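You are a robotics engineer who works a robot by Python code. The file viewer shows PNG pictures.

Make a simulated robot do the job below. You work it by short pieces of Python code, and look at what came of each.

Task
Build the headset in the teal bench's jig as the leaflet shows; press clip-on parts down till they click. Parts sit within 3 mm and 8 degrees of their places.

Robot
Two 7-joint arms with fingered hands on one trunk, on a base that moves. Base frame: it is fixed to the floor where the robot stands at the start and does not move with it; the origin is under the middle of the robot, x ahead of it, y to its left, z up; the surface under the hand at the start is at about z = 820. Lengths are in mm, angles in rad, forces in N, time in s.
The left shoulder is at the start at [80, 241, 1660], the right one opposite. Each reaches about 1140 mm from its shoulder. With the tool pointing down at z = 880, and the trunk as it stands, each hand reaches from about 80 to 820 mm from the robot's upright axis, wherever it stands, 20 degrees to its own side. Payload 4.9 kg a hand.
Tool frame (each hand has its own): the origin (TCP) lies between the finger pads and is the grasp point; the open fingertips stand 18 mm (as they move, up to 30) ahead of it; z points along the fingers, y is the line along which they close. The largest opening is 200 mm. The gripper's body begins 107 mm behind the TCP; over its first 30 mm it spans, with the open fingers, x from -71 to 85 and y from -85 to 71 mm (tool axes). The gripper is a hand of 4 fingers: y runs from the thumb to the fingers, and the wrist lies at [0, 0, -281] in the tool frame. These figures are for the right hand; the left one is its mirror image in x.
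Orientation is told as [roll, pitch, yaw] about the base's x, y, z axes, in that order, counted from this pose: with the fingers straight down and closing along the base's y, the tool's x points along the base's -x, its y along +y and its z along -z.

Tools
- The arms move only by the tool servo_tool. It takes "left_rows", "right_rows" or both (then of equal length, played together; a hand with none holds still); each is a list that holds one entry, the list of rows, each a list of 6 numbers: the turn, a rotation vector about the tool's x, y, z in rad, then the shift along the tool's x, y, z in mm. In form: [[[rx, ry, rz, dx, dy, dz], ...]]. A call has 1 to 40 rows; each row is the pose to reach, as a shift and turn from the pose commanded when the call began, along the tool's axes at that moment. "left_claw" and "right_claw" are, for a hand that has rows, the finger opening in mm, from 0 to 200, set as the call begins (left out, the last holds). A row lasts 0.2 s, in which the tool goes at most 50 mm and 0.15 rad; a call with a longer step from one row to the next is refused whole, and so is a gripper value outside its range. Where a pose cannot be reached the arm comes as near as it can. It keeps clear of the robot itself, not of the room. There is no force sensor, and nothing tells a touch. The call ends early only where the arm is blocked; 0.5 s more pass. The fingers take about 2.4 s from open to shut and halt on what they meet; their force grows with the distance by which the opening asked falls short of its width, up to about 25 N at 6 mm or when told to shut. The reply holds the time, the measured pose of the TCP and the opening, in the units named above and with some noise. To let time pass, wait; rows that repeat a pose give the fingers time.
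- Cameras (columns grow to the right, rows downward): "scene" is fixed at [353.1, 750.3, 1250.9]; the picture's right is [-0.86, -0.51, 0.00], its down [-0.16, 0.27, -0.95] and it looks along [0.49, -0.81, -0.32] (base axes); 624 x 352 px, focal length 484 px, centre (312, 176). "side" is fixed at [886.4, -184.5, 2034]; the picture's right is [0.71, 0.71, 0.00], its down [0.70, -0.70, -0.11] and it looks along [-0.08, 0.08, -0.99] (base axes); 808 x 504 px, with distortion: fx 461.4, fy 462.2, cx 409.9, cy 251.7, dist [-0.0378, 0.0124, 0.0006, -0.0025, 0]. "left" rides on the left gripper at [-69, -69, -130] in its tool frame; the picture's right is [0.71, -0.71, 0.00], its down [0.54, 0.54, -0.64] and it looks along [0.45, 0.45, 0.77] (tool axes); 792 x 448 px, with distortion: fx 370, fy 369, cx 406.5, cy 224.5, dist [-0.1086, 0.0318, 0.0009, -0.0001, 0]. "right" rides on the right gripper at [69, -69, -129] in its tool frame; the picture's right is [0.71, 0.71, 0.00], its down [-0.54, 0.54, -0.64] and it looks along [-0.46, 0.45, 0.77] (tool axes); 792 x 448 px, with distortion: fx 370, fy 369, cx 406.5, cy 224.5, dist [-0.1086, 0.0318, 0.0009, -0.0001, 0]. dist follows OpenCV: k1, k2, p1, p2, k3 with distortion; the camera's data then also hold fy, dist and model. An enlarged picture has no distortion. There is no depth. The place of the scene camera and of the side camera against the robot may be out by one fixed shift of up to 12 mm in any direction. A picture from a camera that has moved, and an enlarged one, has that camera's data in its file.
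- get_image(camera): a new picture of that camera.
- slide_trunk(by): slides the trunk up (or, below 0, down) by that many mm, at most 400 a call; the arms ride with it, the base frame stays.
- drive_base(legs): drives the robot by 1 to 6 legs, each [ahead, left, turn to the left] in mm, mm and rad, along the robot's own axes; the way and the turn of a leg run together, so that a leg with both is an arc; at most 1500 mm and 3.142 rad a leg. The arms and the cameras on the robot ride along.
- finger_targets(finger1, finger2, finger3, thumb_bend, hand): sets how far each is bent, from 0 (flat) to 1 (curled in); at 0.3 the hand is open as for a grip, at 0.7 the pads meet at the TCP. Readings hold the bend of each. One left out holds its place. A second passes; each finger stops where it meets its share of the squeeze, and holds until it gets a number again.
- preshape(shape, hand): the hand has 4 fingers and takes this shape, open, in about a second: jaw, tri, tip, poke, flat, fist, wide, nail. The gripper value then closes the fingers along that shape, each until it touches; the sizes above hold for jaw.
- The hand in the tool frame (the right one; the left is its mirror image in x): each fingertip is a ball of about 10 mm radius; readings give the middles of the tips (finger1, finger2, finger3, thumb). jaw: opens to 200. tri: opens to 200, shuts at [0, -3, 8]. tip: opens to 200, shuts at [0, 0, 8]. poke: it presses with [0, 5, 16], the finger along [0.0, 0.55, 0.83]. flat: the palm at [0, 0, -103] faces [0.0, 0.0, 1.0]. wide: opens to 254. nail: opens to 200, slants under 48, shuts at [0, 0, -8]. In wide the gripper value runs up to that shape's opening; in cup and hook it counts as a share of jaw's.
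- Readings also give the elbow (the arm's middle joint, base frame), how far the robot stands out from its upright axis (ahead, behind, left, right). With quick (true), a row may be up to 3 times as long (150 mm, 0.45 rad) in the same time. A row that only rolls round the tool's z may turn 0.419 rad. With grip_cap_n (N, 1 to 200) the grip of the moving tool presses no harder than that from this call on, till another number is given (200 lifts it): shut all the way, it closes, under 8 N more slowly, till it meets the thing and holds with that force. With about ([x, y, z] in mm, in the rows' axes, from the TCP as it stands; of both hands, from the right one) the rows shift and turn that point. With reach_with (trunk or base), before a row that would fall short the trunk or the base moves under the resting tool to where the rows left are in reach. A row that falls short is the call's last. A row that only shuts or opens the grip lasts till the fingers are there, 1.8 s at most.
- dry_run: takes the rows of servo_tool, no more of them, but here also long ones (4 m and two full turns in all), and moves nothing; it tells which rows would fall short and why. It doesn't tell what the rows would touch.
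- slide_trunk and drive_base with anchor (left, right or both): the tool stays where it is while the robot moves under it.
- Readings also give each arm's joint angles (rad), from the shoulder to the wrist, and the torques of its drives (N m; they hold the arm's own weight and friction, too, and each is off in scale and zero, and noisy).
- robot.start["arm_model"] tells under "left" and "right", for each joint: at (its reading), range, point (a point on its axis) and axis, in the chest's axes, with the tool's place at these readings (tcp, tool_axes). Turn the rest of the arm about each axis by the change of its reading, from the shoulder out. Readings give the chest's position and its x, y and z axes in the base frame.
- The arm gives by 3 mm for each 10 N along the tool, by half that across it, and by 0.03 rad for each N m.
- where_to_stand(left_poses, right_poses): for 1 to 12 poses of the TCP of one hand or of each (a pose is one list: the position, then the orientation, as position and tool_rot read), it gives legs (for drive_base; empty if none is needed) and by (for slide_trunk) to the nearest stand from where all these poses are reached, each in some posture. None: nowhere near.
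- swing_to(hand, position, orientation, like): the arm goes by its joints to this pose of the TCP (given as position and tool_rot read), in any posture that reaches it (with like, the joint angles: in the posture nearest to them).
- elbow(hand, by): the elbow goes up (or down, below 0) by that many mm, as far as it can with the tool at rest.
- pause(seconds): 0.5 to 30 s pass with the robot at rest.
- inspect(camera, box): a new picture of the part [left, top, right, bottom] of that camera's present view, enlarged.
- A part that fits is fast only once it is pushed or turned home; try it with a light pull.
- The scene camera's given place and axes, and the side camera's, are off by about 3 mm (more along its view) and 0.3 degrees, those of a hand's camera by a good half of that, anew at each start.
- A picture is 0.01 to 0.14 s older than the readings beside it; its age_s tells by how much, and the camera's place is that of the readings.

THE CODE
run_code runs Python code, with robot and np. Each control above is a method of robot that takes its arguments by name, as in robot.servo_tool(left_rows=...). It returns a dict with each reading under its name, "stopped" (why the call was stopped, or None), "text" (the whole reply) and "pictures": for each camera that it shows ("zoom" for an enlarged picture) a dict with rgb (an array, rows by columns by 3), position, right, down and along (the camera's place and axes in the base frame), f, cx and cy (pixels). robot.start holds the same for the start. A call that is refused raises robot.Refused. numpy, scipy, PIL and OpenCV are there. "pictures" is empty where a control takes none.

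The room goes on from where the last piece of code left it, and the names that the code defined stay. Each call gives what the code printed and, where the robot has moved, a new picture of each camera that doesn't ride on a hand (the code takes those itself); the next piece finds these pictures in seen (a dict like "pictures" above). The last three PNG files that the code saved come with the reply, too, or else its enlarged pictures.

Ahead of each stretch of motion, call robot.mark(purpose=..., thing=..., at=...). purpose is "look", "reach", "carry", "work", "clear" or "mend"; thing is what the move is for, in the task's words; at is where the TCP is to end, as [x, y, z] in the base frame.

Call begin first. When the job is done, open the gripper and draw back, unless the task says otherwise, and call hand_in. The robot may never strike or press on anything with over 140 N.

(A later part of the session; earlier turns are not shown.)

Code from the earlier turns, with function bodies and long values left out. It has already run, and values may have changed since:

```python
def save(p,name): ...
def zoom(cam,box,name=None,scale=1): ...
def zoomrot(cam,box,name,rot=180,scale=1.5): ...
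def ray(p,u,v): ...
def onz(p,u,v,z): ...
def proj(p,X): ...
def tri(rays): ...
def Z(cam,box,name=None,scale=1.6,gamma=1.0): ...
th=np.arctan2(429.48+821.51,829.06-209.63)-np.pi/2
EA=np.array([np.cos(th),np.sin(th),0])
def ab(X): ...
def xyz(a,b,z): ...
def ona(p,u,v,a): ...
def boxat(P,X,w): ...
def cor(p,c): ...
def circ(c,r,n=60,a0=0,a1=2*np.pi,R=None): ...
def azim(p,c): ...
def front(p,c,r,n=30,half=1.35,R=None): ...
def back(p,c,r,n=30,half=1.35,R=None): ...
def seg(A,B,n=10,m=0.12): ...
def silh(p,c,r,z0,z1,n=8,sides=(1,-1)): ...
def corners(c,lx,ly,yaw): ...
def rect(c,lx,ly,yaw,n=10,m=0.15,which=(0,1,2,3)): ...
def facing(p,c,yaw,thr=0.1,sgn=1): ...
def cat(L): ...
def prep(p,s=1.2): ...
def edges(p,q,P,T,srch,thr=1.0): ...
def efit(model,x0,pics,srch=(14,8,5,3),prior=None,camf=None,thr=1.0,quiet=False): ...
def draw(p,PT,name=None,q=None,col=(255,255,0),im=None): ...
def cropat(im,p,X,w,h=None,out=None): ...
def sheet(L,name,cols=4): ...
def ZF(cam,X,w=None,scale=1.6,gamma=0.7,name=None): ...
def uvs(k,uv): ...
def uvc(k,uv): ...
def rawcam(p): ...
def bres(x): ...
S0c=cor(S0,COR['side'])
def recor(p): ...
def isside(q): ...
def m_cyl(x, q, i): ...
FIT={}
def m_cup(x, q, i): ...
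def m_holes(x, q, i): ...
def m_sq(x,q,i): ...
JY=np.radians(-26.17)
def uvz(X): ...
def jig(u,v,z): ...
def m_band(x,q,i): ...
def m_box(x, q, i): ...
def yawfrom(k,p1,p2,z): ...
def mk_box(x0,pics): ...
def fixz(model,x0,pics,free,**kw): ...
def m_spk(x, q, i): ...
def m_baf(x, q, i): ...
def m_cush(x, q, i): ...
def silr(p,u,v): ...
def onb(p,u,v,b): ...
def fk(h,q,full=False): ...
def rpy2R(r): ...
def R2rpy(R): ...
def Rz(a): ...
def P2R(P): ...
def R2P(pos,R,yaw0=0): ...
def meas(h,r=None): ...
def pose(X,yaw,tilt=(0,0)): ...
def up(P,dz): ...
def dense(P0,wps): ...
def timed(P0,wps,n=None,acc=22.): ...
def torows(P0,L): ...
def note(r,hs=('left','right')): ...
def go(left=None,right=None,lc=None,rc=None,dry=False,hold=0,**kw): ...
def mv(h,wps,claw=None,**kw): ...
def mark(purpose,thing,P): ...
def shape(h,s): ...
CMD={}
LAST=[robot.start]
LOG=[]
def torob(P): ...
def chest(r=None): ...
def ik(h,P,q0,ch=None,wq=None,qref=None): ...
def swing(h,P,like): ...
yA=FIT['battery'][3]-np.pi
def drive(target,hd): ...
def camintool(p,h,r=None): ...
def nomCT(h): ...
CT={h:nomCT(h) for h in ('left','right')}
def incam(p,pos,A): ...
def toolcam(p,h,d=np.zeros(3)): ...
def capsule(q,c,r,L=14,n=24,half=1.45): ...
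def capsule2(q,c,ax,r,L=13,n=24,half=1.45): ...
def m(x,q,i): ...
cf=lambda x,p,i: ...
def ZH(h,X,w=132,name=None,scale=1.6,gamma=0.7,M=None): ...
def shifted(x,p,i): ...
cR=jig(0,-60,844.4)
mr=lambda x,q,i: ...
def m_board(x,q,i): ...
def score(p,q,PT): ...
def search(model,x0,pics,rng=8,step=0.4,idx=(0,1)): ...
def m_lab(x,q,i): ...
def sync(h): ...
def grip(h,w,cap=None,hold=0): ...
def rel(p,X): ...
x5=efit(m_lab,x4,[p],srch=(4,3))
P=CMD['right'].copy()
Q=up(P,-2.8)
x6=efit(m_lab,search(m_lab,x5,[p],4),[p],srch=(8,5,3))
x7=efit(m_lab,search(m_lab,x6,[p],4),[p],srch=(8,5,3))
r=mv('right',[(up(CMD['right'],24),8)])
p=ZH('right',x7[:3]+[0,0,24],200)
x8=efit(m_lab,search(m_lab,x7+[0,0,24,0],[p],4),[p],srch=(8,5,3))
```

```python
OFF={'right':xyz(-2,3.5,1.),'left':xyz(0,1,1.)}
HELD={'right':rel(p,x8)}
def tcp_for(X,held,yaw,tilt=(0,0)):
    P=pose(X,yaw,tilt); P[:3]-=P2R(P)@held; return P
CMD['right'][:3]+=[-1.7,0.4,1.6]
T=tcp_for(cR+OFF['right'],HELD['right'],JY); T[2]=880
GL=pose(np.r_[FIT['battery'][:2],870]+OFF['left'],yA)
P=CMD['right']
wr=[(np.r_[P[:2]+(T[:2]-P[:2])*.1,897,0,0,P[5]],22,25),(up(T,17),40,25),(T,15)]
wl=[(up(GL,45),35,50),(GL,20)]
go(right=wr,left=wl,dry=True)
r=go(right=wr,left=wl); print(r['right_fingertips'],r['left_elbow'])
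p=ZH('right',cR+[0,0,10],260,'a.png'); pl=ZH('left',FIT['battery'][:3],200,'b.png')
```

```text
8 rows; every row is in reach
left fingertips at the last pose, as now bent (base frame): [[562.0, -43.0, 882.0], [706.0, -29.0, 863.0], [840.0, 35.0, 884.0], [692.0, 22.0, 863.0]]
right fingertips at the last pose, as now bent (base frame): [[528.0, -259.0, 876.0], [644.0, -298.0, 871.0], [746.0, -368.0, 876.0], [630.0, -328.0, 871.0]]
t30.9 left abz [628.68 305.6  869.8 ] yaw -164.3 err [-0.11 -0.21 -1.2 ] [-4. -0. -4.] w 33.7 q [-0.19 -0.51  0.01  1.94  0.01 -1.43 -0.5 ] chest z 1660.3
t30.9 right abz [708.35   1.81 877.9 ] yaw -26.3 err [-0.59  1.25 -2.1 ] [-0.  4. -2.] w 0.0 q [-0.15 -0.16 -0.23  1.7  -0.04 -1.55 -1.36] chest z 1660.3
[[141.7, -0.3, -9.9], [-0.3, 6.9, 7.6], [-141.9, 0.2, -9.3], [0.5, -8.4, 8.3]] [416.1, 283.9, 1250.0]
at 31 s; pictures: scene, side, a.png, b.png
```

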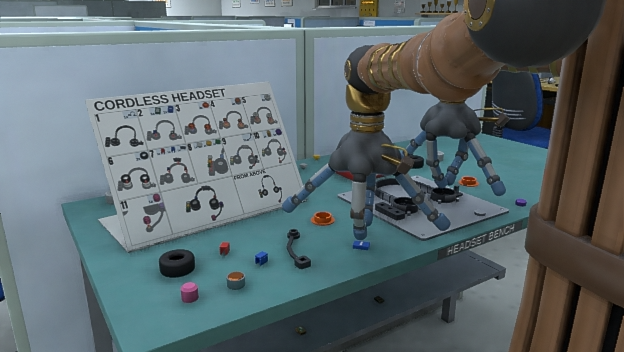

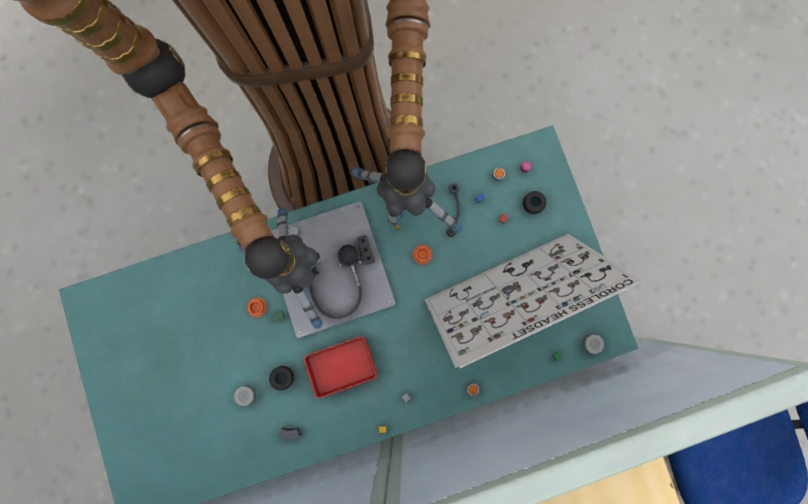

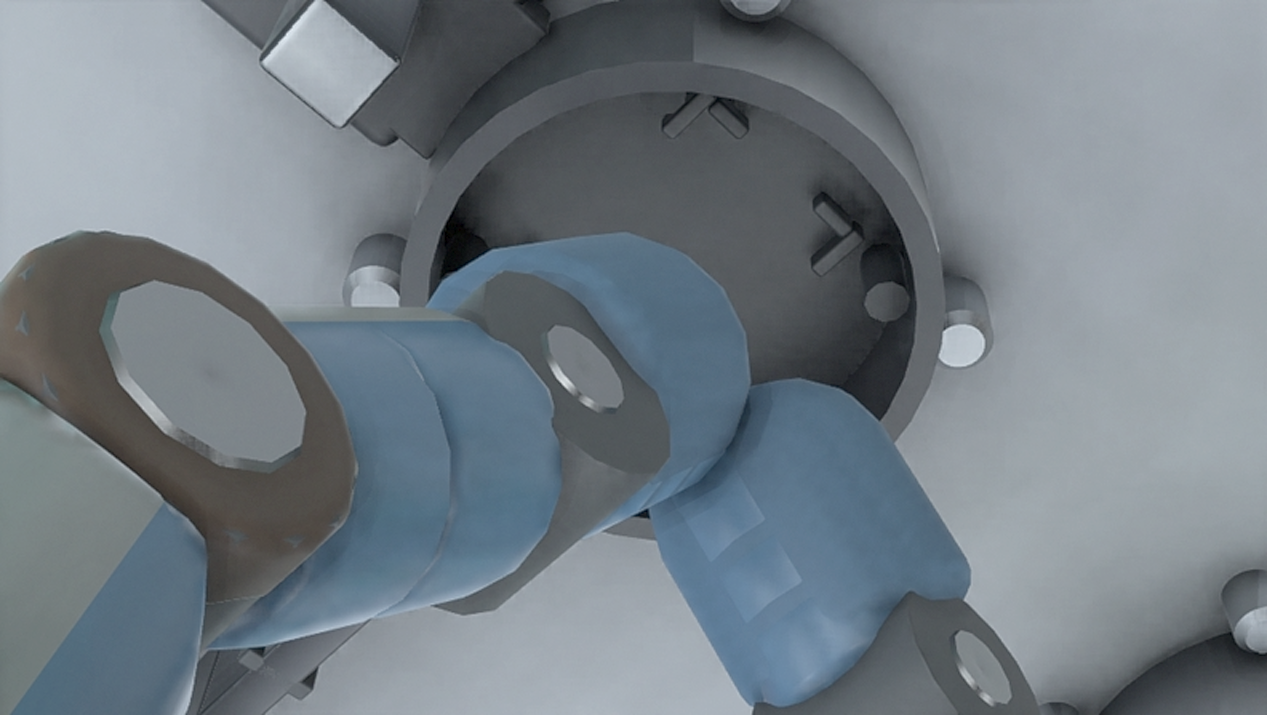

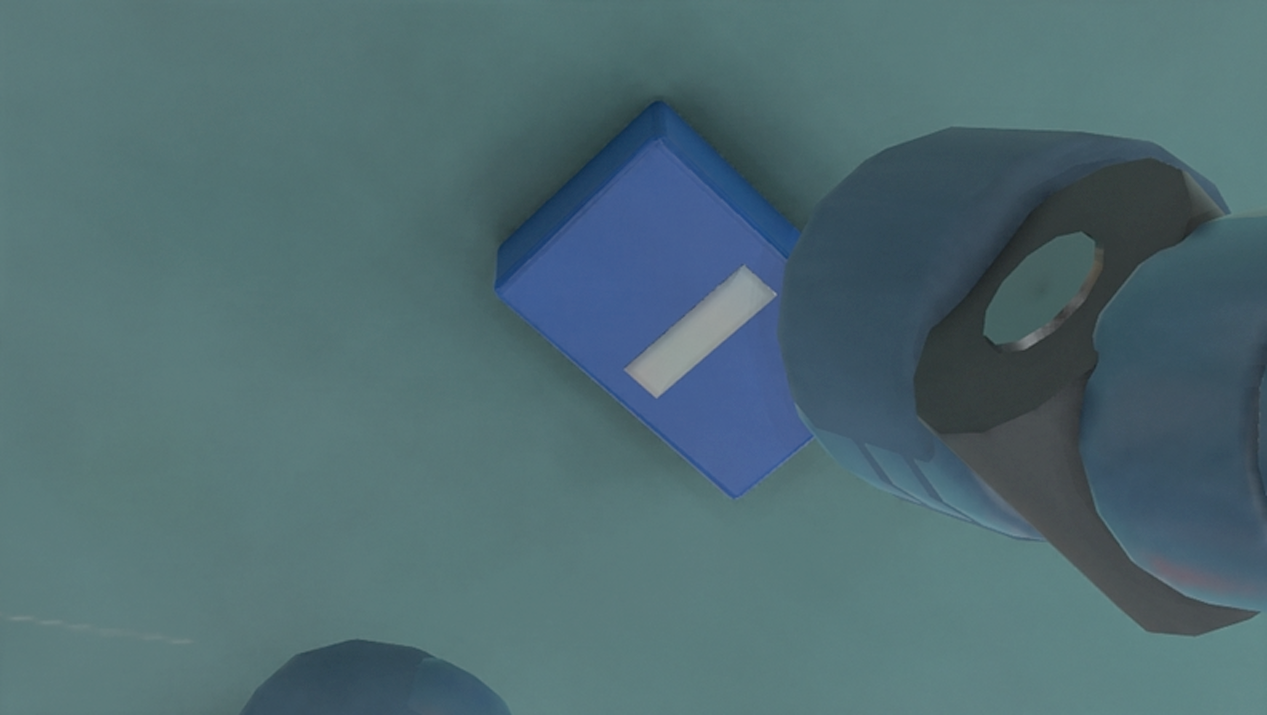

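```python
X=onz(S0c,279,316,825); print(ab(X))
s2=ZF('side',X,name='a.png'); s=ZF('scene',X,name='b.png',scale=2)
print(LAST[0]['text'])
```

```text
[ 802.77 -105.17  825.  ]
t: 30.9
left_position: [699.0, -5.1, 869.8]
left_tool_rot: [0.004, -0.001, -2.868]
left_width: 33.7
left_shape: tip
left_bend: [0.0, 0.63, 0.0, 0.63]
left_fingertips: [[-142.2, -0.3, -10.7], [0.4, 26.5, 7.9], [146.0, 0.4, -13.1], [-0.2, -26.3, 7.7]]
left_joint angles: [-0.188, -0.506, 0.009, 1.937, 0.005, -1.428, -0.497]
left_joint torques: [-0.19, 0.39, 3.43, 9.34, -0.15, 0.45, -0.33]
left_elbow: [416.1, 283.9, 1250.0]
right_position: [635.6, -312.7, 877.9]
right_tool_rot: [-0.002, 0.004, -0.459]
right_width: 0.0
right_shape: tip
right_bend: [0.0, 0.7, 0.0, 0.7]
right_fingertips: [[141.7, -0.3, -9.9], [-0.3, 6.9, 7.6], [-141.9, 0.2, -9.3], [0.5, -8.4, 8.3]]
right_joint angles: [-0.15, -0.164, -0.229, 1.702, -0.038, -1.546, -1.356]
right_joint torques: [1.18, 9.94, 2.69, 13.12, -0.01, -0.48, -0.24]
right_elbow: [235.8, -216.4, 1212.6]
left joints allow a turn about the tool's z of: [3.665, -1.047]
right joints allow a turn about the tool's z of: [5.585, -1.745]
trunk travel left (down, up): [-678.0, 162.0]
robot x, y, heading: [339.7, 6.6, -0.621]
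stands out: [584.0, 300.0, 339.0, 329.0]
chest position: [339.2, 4.0, 1660.3]
chest axes: [[0.8139, -0.5811, -0.0013], [0.5811, 0.8139, -0.0003], [0.0012, -0.0005, 1.0]]
at 31 s; pictures: a.png, b.png
```

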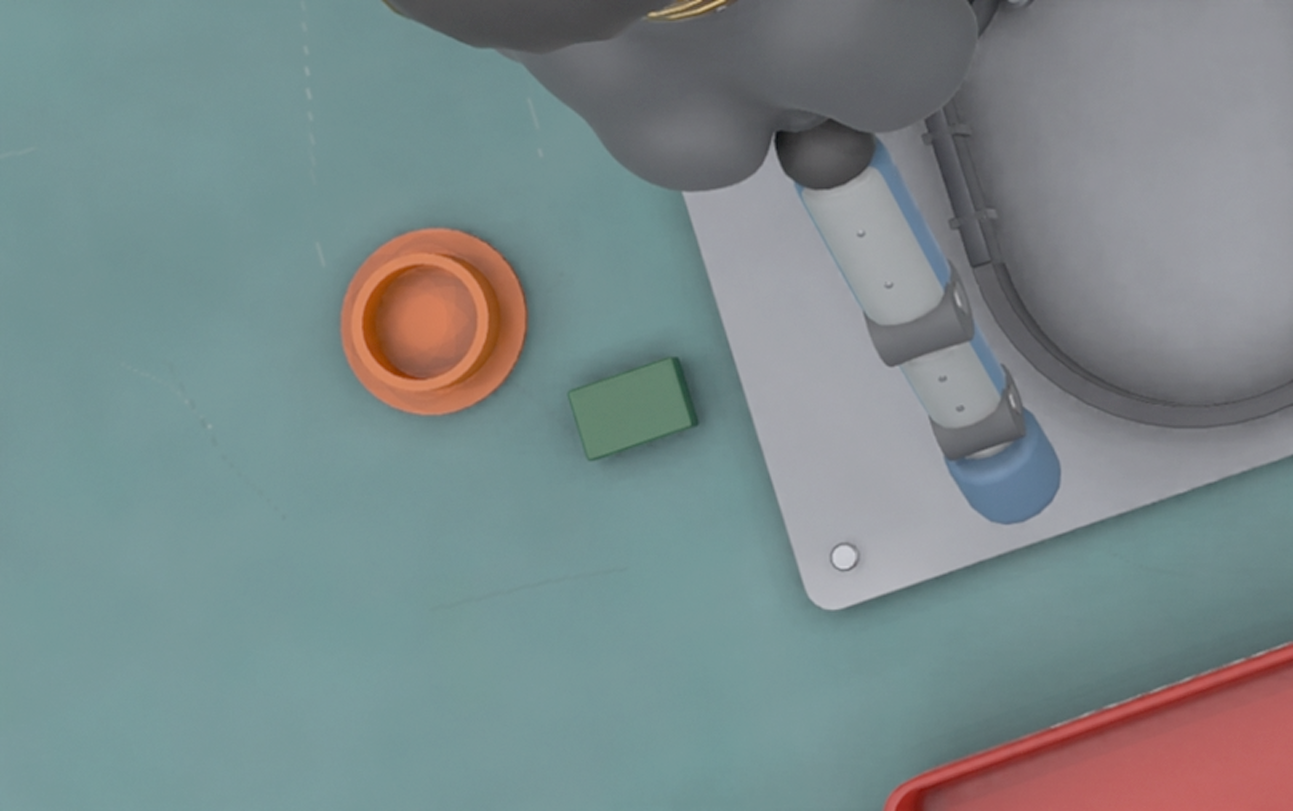

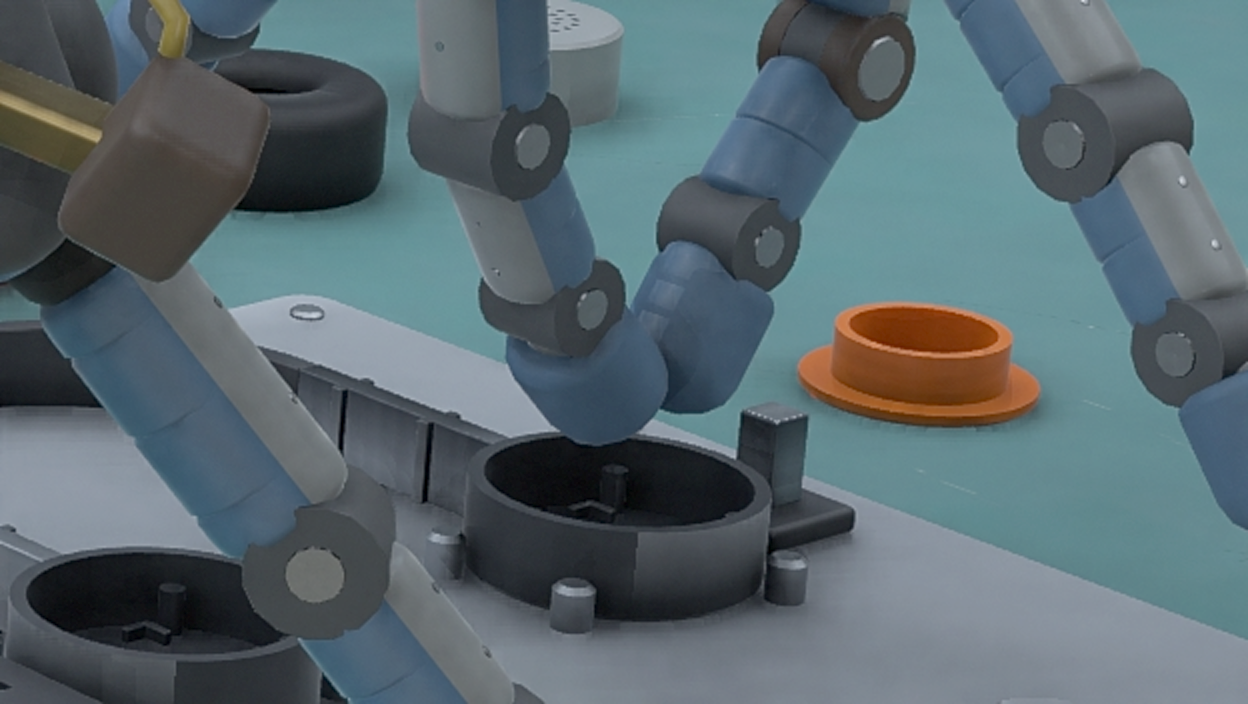

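```python
T=onz(s2,628,409,826.3); xx=fixz(m_box,[*T,th+np.pi/2,29.6,19.6,820],[s2],(0,1,3),srch=(8,5,3)); print(ab(xx[:3]),np.degrees(xx[3]-th)); BD=xx.copy()
G=pose(np.r_[BD[:2],905]+OFF['right'],BD[3]-np.pi/2)
mark('mend','circuit board',G)
P=CMD['right']
r=mv('right',[(up(P,25),25,20),(G,40)])
shape('right','nail')
r=mv('right',[(up(G,-25),15)],40); print(r['right_fingertips'],r['right_bend'])
M=meas('right')
p=ZH('right',M[:3]-[0,0,15],260,'a.png'); s=ZF('scene',M[:3]-[0,0,5],name='b.png',scale=2)
```

```text
fit n=32 med=0.31 px inl=1.00
[ 802.56 -109.24  826.3 ] 90.09238188439635
t32.5 right abz [ 797.07 -104.35  905.4 ] yaw -26.6 err [-2.51  2.8  -0.6 ] [ 4.  3. -6.] w 0.0 q [-0.05  0.01 -0.09  1.6   0.   -1.61 -1.58] chest z 1660.4
t33.4 right abz [ 798.45 -105.78  905.3 ] yaw -26.7 err [-1.91  0.9  -0.7 ] [-1.  5. -8.] w 188.5 q [-0.05  0.   -0.09  1.6   0.   -1.61 -1.58] chest z 1660.4
[[146.5, -0.1, -12.8], [-0.2, 101.7, 11.2], [-145.2, -0.2, -12.8], [0.2, -103.3, 11.2]] [0.0, 0.33, 0.0, 0.32]
t34.8 right abz [ 800.83 -103.83  879.5 ] yaw -26.7 err [ 1.09  1.6  -1.5 ] [ 0.  4. -8.] w 148.9 q [-0.05  0.02 -0.09  1.52  0.   -1.54 -1.58] chest z 1660.4
[[146.5, -0.1, -12.8], [-0.7, 78.1, 7.5], [-146.0, 0.2, -13.1], [-0.4, -85.6, 8.9]] [0.0, 0.43, 0.0, 0.38]
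at 37 s; pictures: scene, side, a.png, b.png
```

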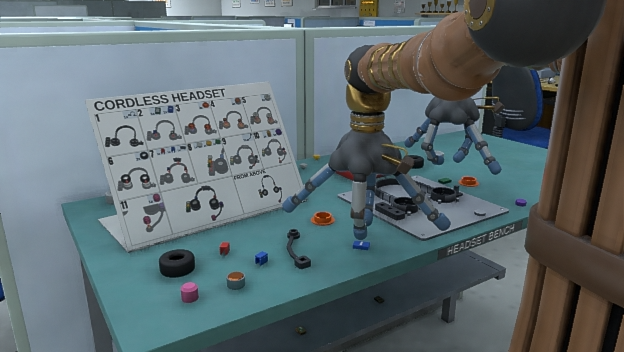

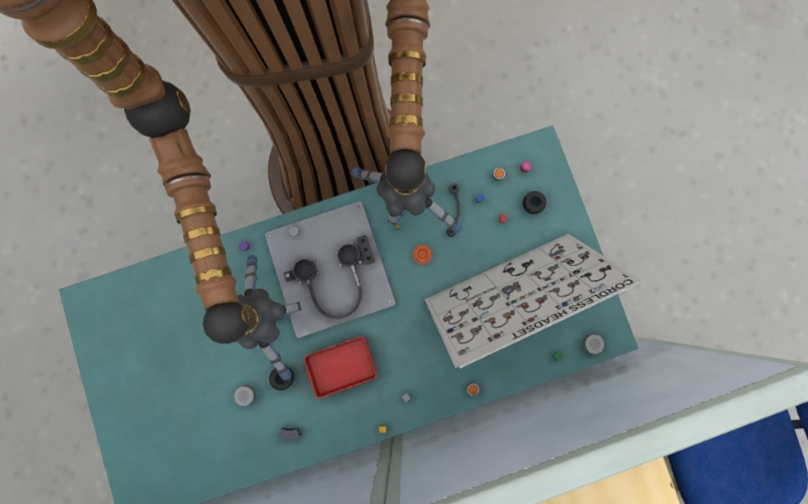

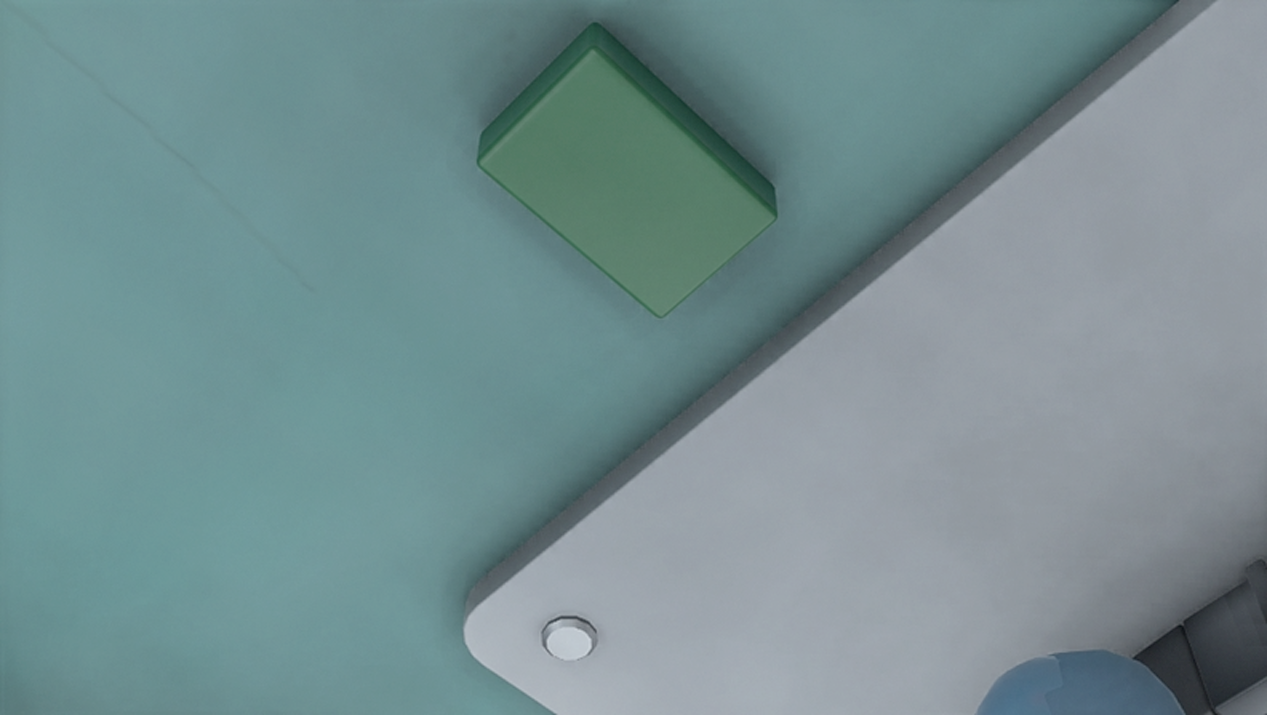

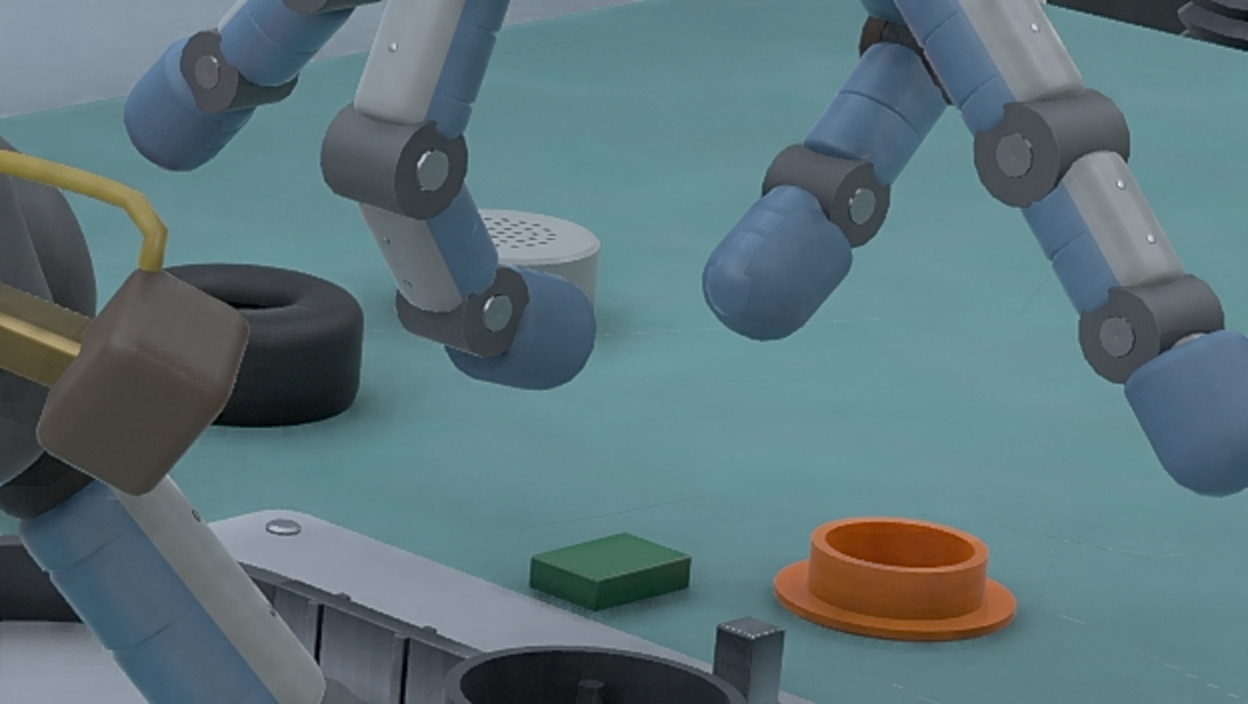

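```python
M=meas('right')
p=ZH('right',M[:3]-[0,0,0],300,'a.png'); s=ZF('scene',M[:3]-[0,0,0],w=52,name='b.png',scale=2)
r=robot.dry_run(right_rows=[[[0,0,0,0,0,0]]]); print(r['text'],r.keys())
pp=ZH('right',M[:3]-[0,0,15],260)
print([ab(onz(pp,*uv,826.8)) for uv in [(490,590),(1215,0)]],ab(onz(pp,628,182,827.6)))
```

```text
every row is in reach
right fingertips at the last pose, as now bent (base frame): [[541.0, -385.0, 892.0], [683.0, -425.0, 889.0], [800.0, -515.0, 892.0], [655.0, -480.0, 883.0]] dict_keys(['stopped', 'text', 'every row is in reach', 'right fingertips at the last pose, as now bent (base frame)', 'pictures'])
[array([859.36, -74.84, 826.8 ]), array([741.75, -74.86, 826.8 ])] [ 801.25 -104.9   827.6 ]
at 37 s; pictures: scene, side, a.png, b.png
```

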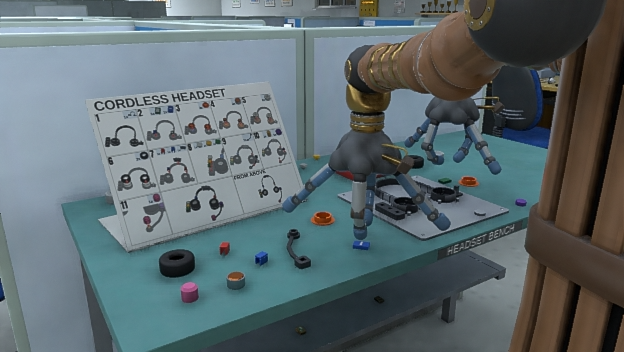

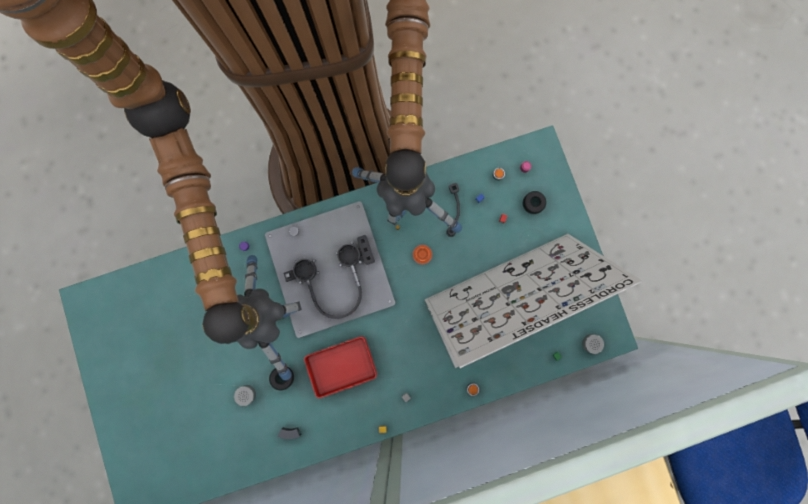

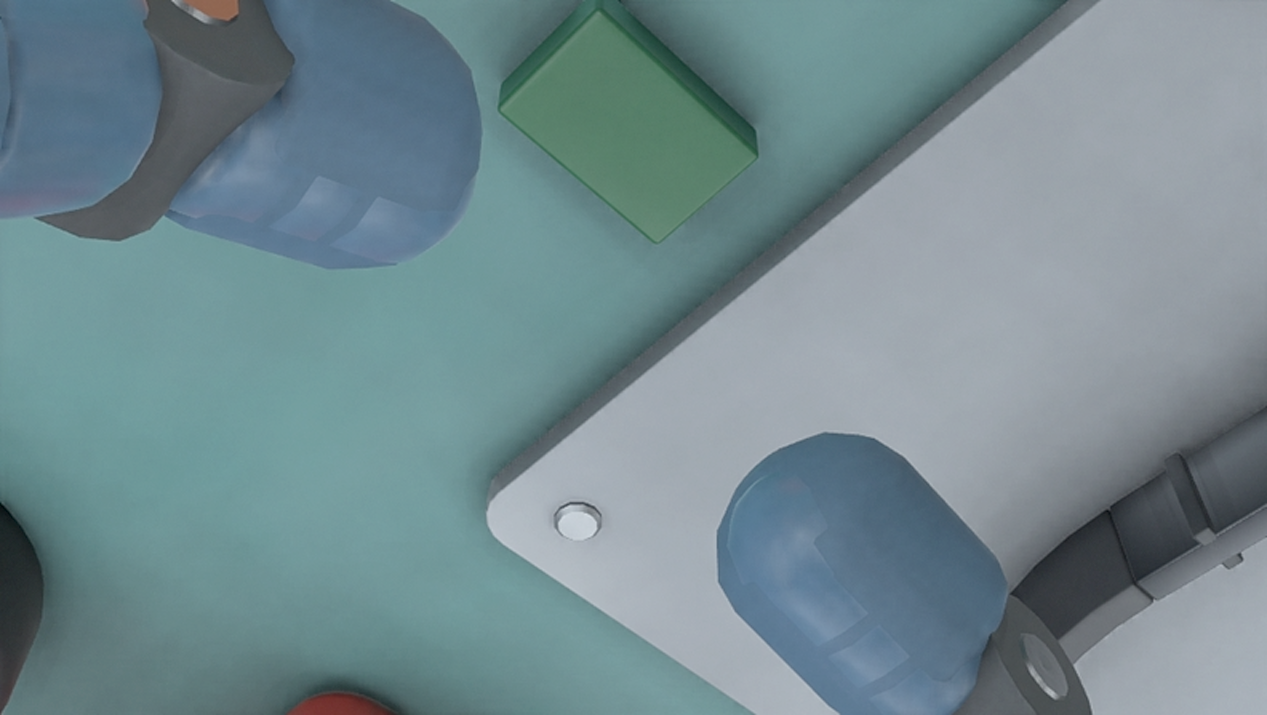

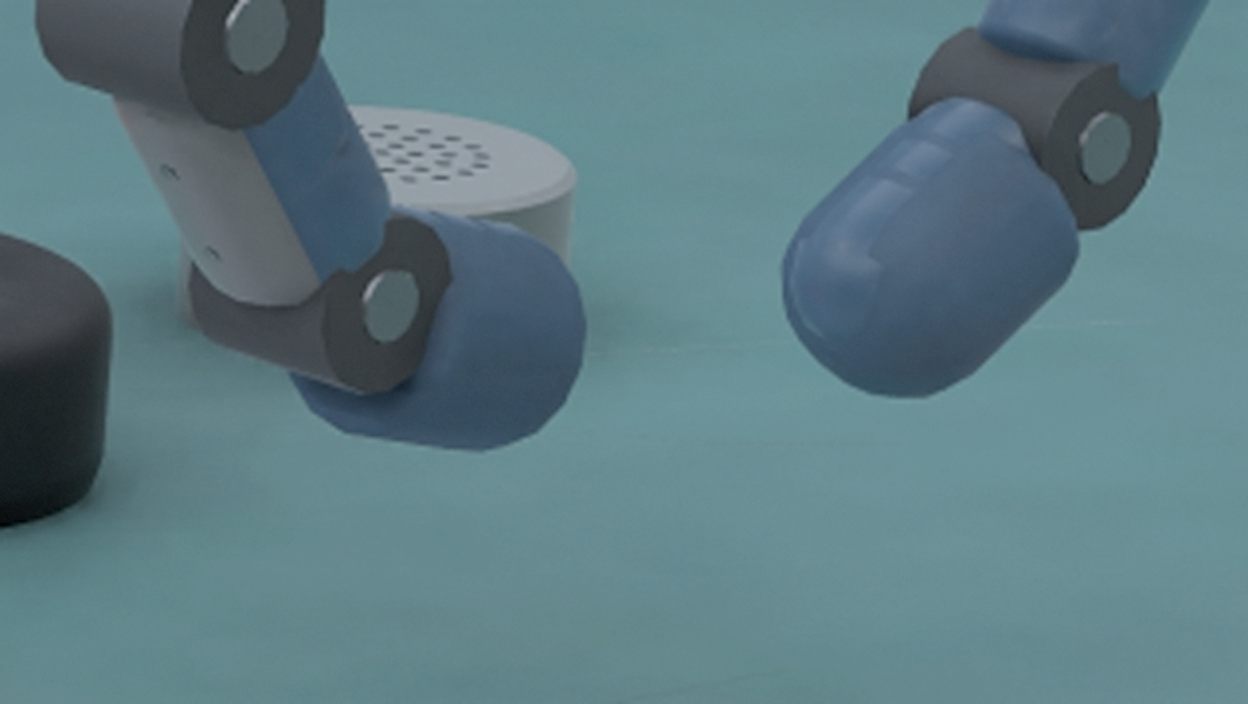

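```python
T=onz(pp,628,182,827.6)
def m_top(x,q,i): # box top outline incl. near bottom edges: x,y,ztop,yaw,lx,ly,h
    a=azim(q,x[:3]); return rect(x[:3],x[4],x[5],x[3],10,0.12)
xx=fixz(m_top,[*T,BD[3],29.6,19.6,7],[pp],(0,1,3),srch=(8,5,3)); print(ab(xx[:3]),np.degrees(xx[3]-th)); BD=xx.copy()
sync('right')
G=pose(np.r_[BD[:2],850],BD[3]-np.pi)
mark('mend','circuit board',G)
r=mv('right',[(up(G,24),40,8),(G,12)],30,grip_cap_n=200.); print(r['right_fingertips'],r['right_bend'])
p=ZH('right',BD[:3]+[0,0,10],260,'a.png'); s=ZF('scene',BD[:3]+[0,0,15],name='b.png',scale=2)
```

```text
fit n=40 med=0.19 px inl=0.95
[ 801.64 -103.92  827.6 ] 90.21144121854842
t41.3 right abz [ 800.95 -106.78  849.2 ] yaw -115.9 err [-1.88 -2.26 -0.8 ] [2. 4. 4.] w 30.1 q [-0.07  0.03 -0.08  1.44  0.   -1.47 -0.02] chest z 1660.4
[[146.2, 0.2, -13.8], [-0.1, 23.6, -7.2], [-146.0, 0.2, -13.1], [-0.1, -25.6, -8.7]] [0.0, 0.7, 0.0, 0.59]
at 41 s; pictures: scene, side, a.png, b.png
```

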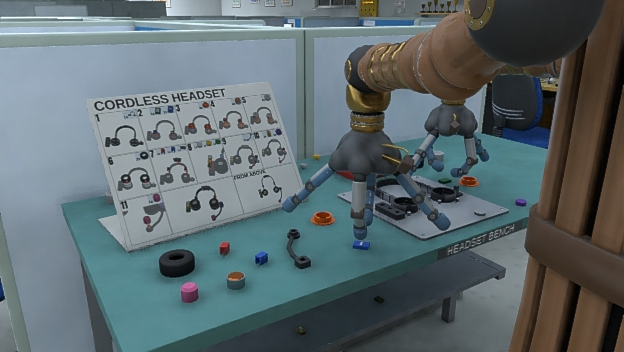

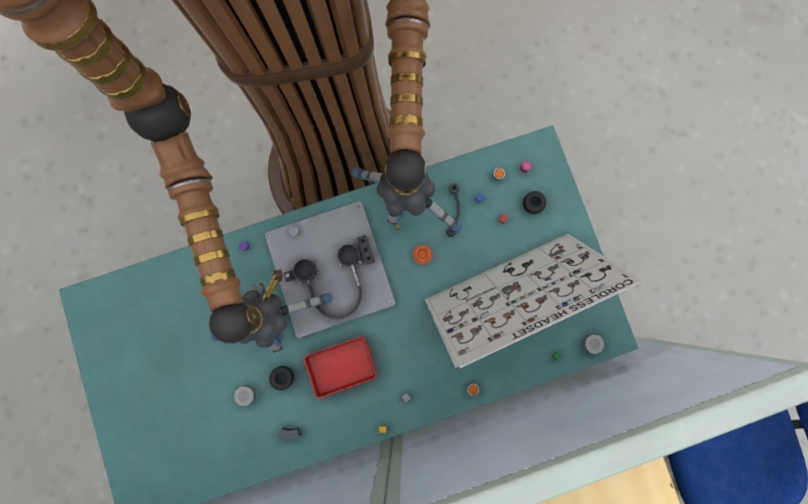

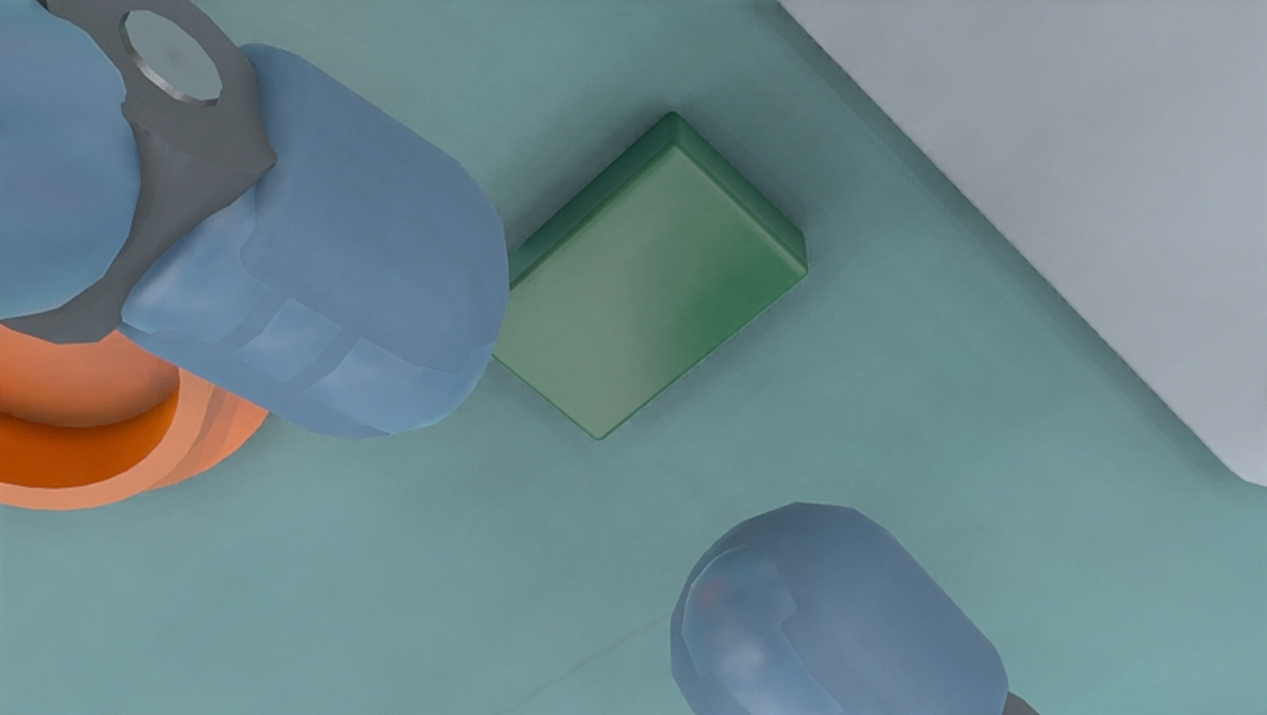

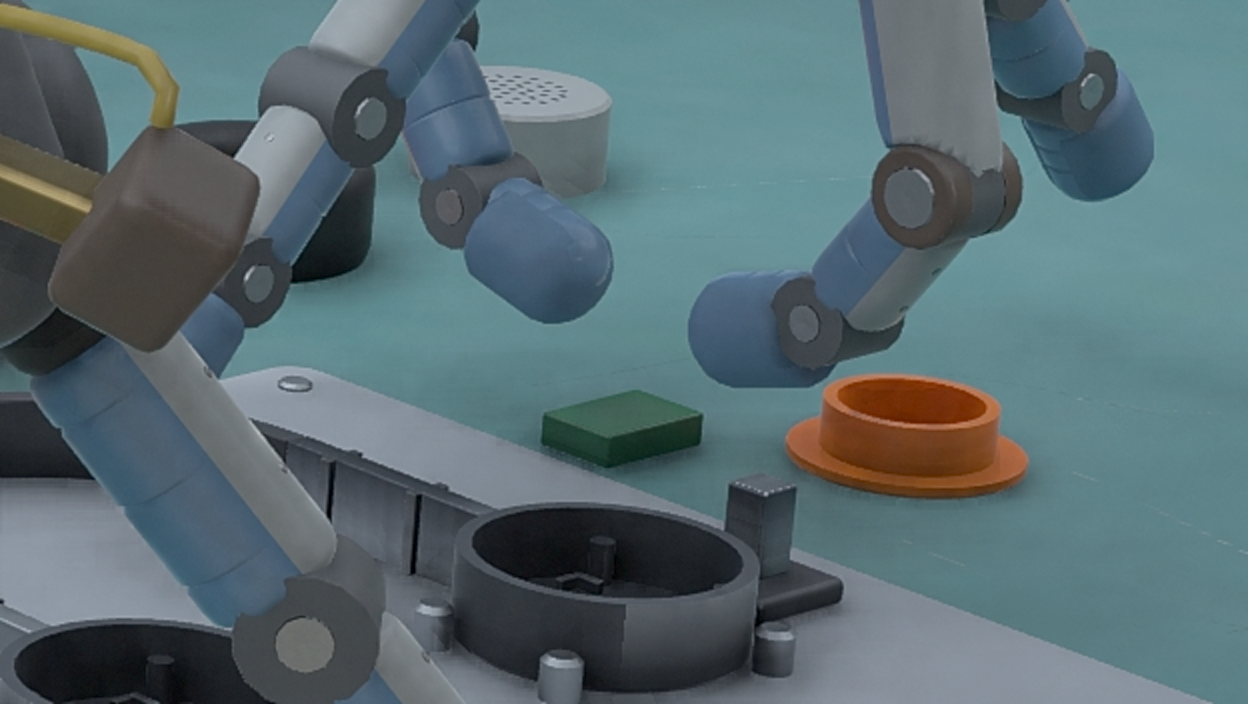

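```python
def m_blk(x,q,i): # x,y,ztop,yaw,lx,ly,h : silhouette of a block seen from above-front
    f=facing(q,x0_[:3],x0_[3],0.2); b=tuple(k for k in range(4) if k not in f)
    return cat([rect(x[:3],x[4]-.25,x[5]-.25,x[3],10,0.12,b),rect([x[0],x[1],x[2]-x[6]+.3],x[4]-.25,x[5]-.25,x[3],10,0.12,f)])
x0_=np.r_[BD[:4],30,20,7]; x0_=search(m_blk,x0_,[p],5); xx=fixz(m_blk,x0_,[p],(0,1,2,3),srch=(10,6,4,3)); print(ab(xx[:3]),np.degrees(xx[3]-th),rel(p,xx))
draw(p,m_blk(xx,p,0),'a.png')
```

```text
fit n=38 med=0.28 px inl=1.00
[ 800.82 -102.65  828.12] 90.47424397226435 [ 4.13 -0.   21.08]
at 41 s; pictures: a.png
```

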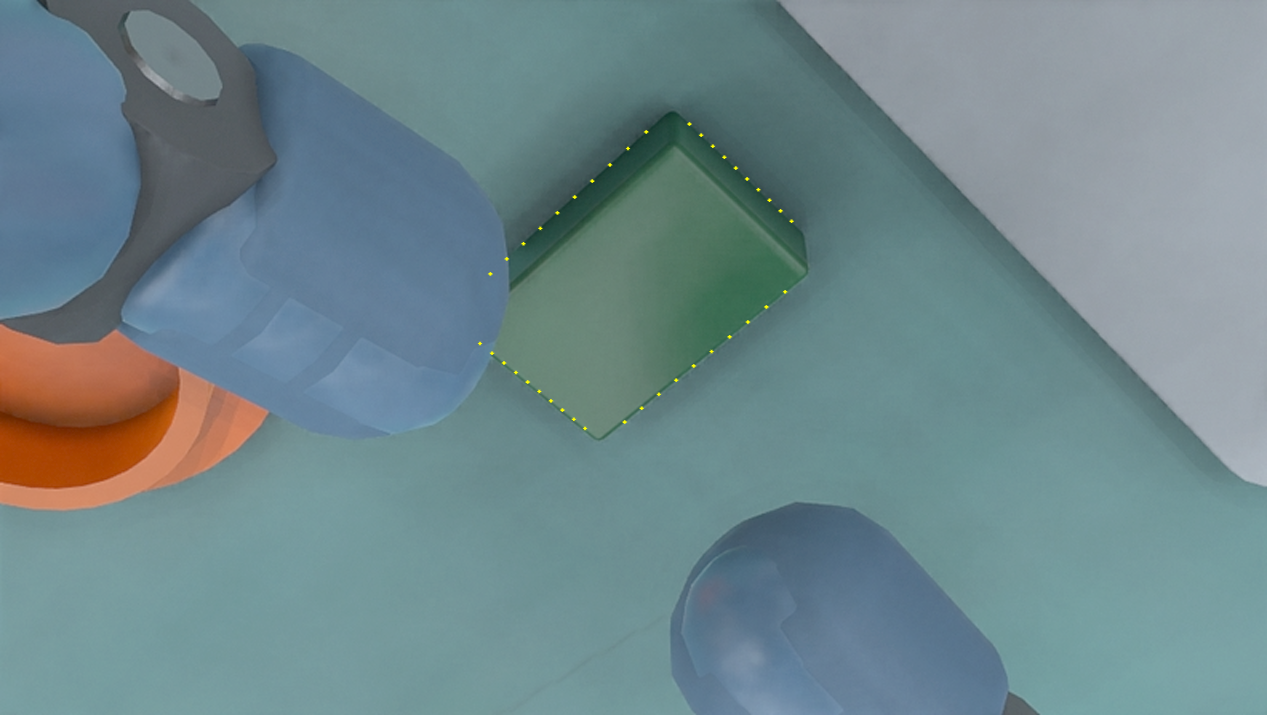

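```python
CT['right']=(CT['right'][0]+[0,1.0,0],CT['right'][1])
p=ZH('right',xx[:3],260); xx=fixz(m_blk,search(m_blk,xx,[p],2),[p],(0,1,2,3),srch=(6,4,3)); print(rel(p,xx))
sync('right')
G=tcp_for(xx[:3]-[0,0,7],np.array([0,-1,1.5]),xx[3]-np.pi,(EA*0.018)[:2])
mark('mend','circuit board',G)
r=mv('right',[(up(G,12),10,4),(G,5)]); print(r['right_fingertips'],r['right_bend'])
p=ZH('right',xx[:3],220); x2=fixz(m_blk,search(m_blk,xx,[p],3),[p],(0,1,2,3),srch=(6,4,3)); print(rel(p,x2))
draw(p,m_blk(x2,p,0),'a.png'); s=ZF('scene',BD[:3]+[0,0,10],name='b.png',scale=2)
```

```text
fit n=39 med=0.33 px inl=1.00
[ 4.13  1.02 21.11]
t42.5 right abz [ 803.42 -103.66  822.4 ] yaw -116.0 err [ 0.09 -1.15 -0.18] [-4.  1. -1.] w 30.1 q [-0.07  0.04 -0.08  1.35  0.02 -1.4  -0.03] chest z 1660.4
[[146.2, 0.2, -13.8], [-0.1, 23.6, -7.2], [-146.0, 0.2, -13.1], [-0.1, -25.6, -8.7]] [0.0, 0.7, 0.0, 0.59]
  fit n=40 med=0.29 px inl=0.85
[ 0.29 -0.41 -5.36]
at 42 s; pictures: scene, side, a.png, b.png
```

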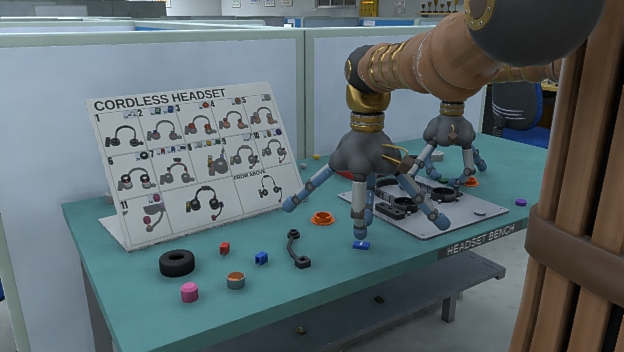

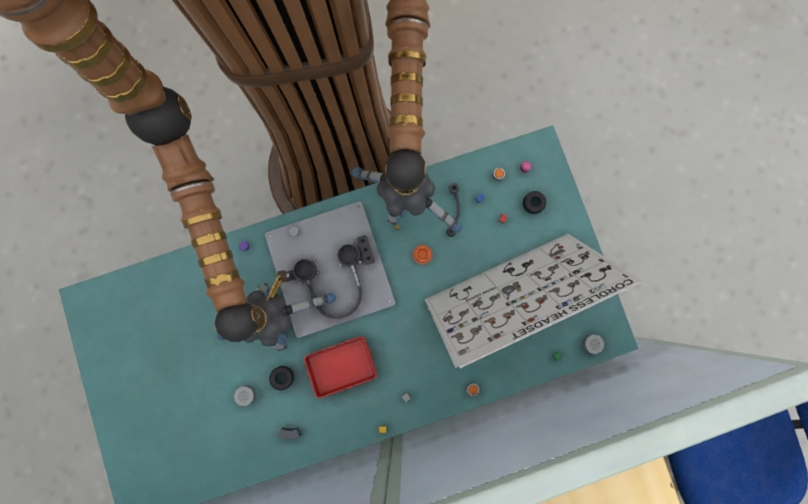

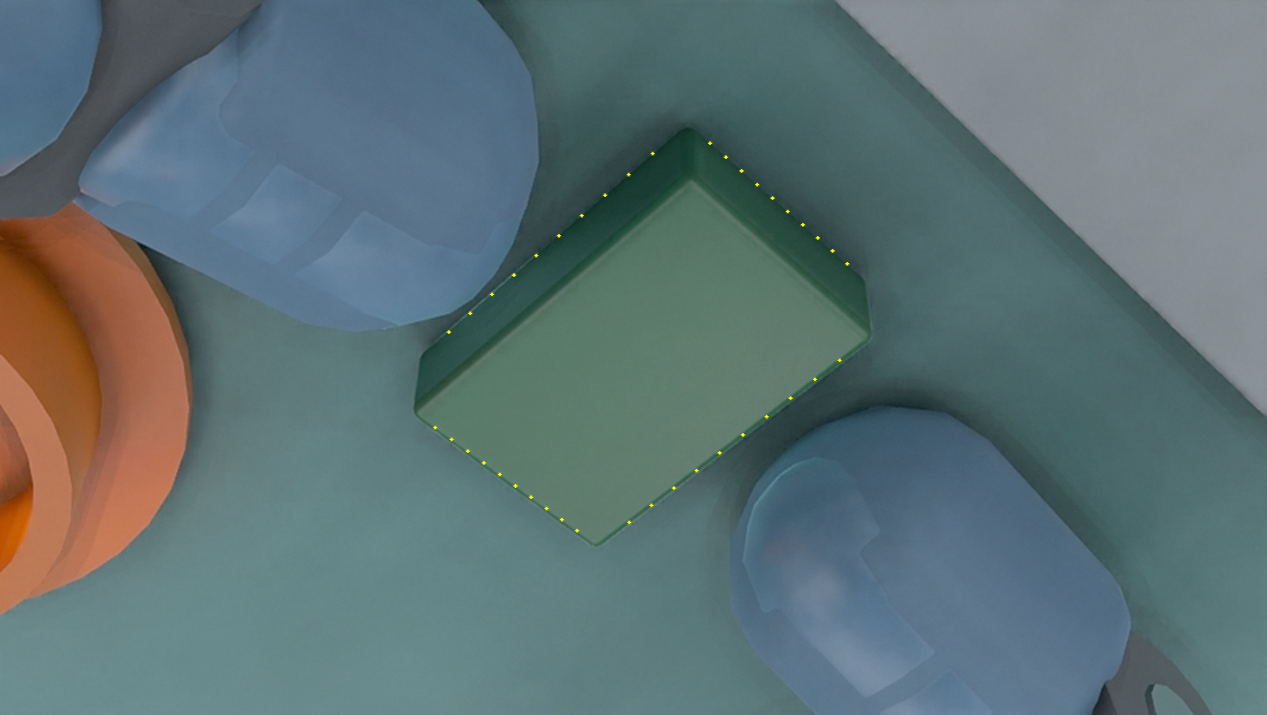

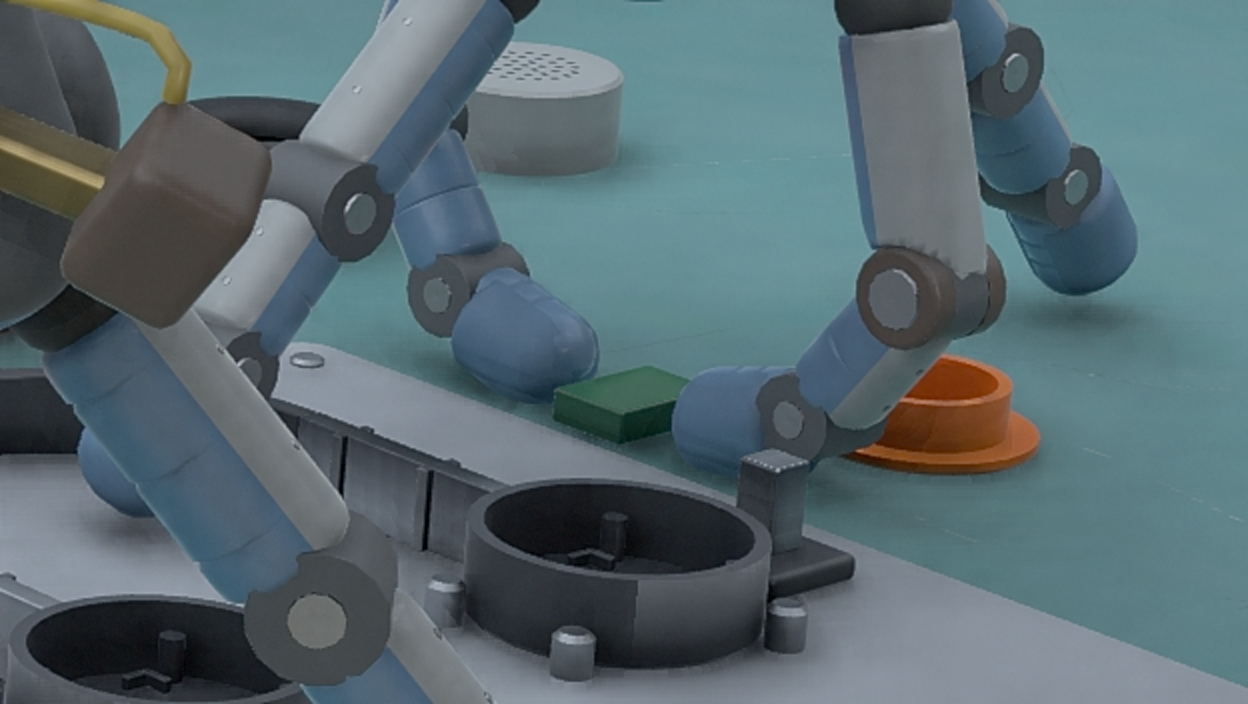

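```python
r=mv('right',[(up(CMD['right'],-2),2)]); print(r['right_fingertips'],r['right_joint torques'],LOG[-2][2]['right_joint torques'])
p=ZH('right',xx[:3],220); x2=fixz(m_blk,search(m_blk,x2,[p],3),[p],(0,1,2,3),srch=(10,6,4,3)); print(rel(p,x2))
```

```text
t42.8 right abz [ 802.17 -103.38  821.6 ] yaw -116.0 err [-0.91 -0.35  1.02] [-4.  1. -1.] w 30.1 q [-0.07  0.04 -0.08  1.35  0.02 -1.4  -0.03] chest z 1660.5
[[146.2, 0.2, -13.8], [-0.1, 23.6, -7.2], [-146.0, 0.2, -13.1], [-0.1, -25.6, -8.7]] [1.35, 14.77, 3.59, 11.41, 0.04, -0.34, -0.23] [0.34, 14.78, 2.86, 12.88, 0.09, -0.39, -0.17]
  fit n=40 med=0.42 px inl=1.00
[ 0.31  0.02 -6.04]
at 43 s; pictures: scene, side, 173_zoom.png
```

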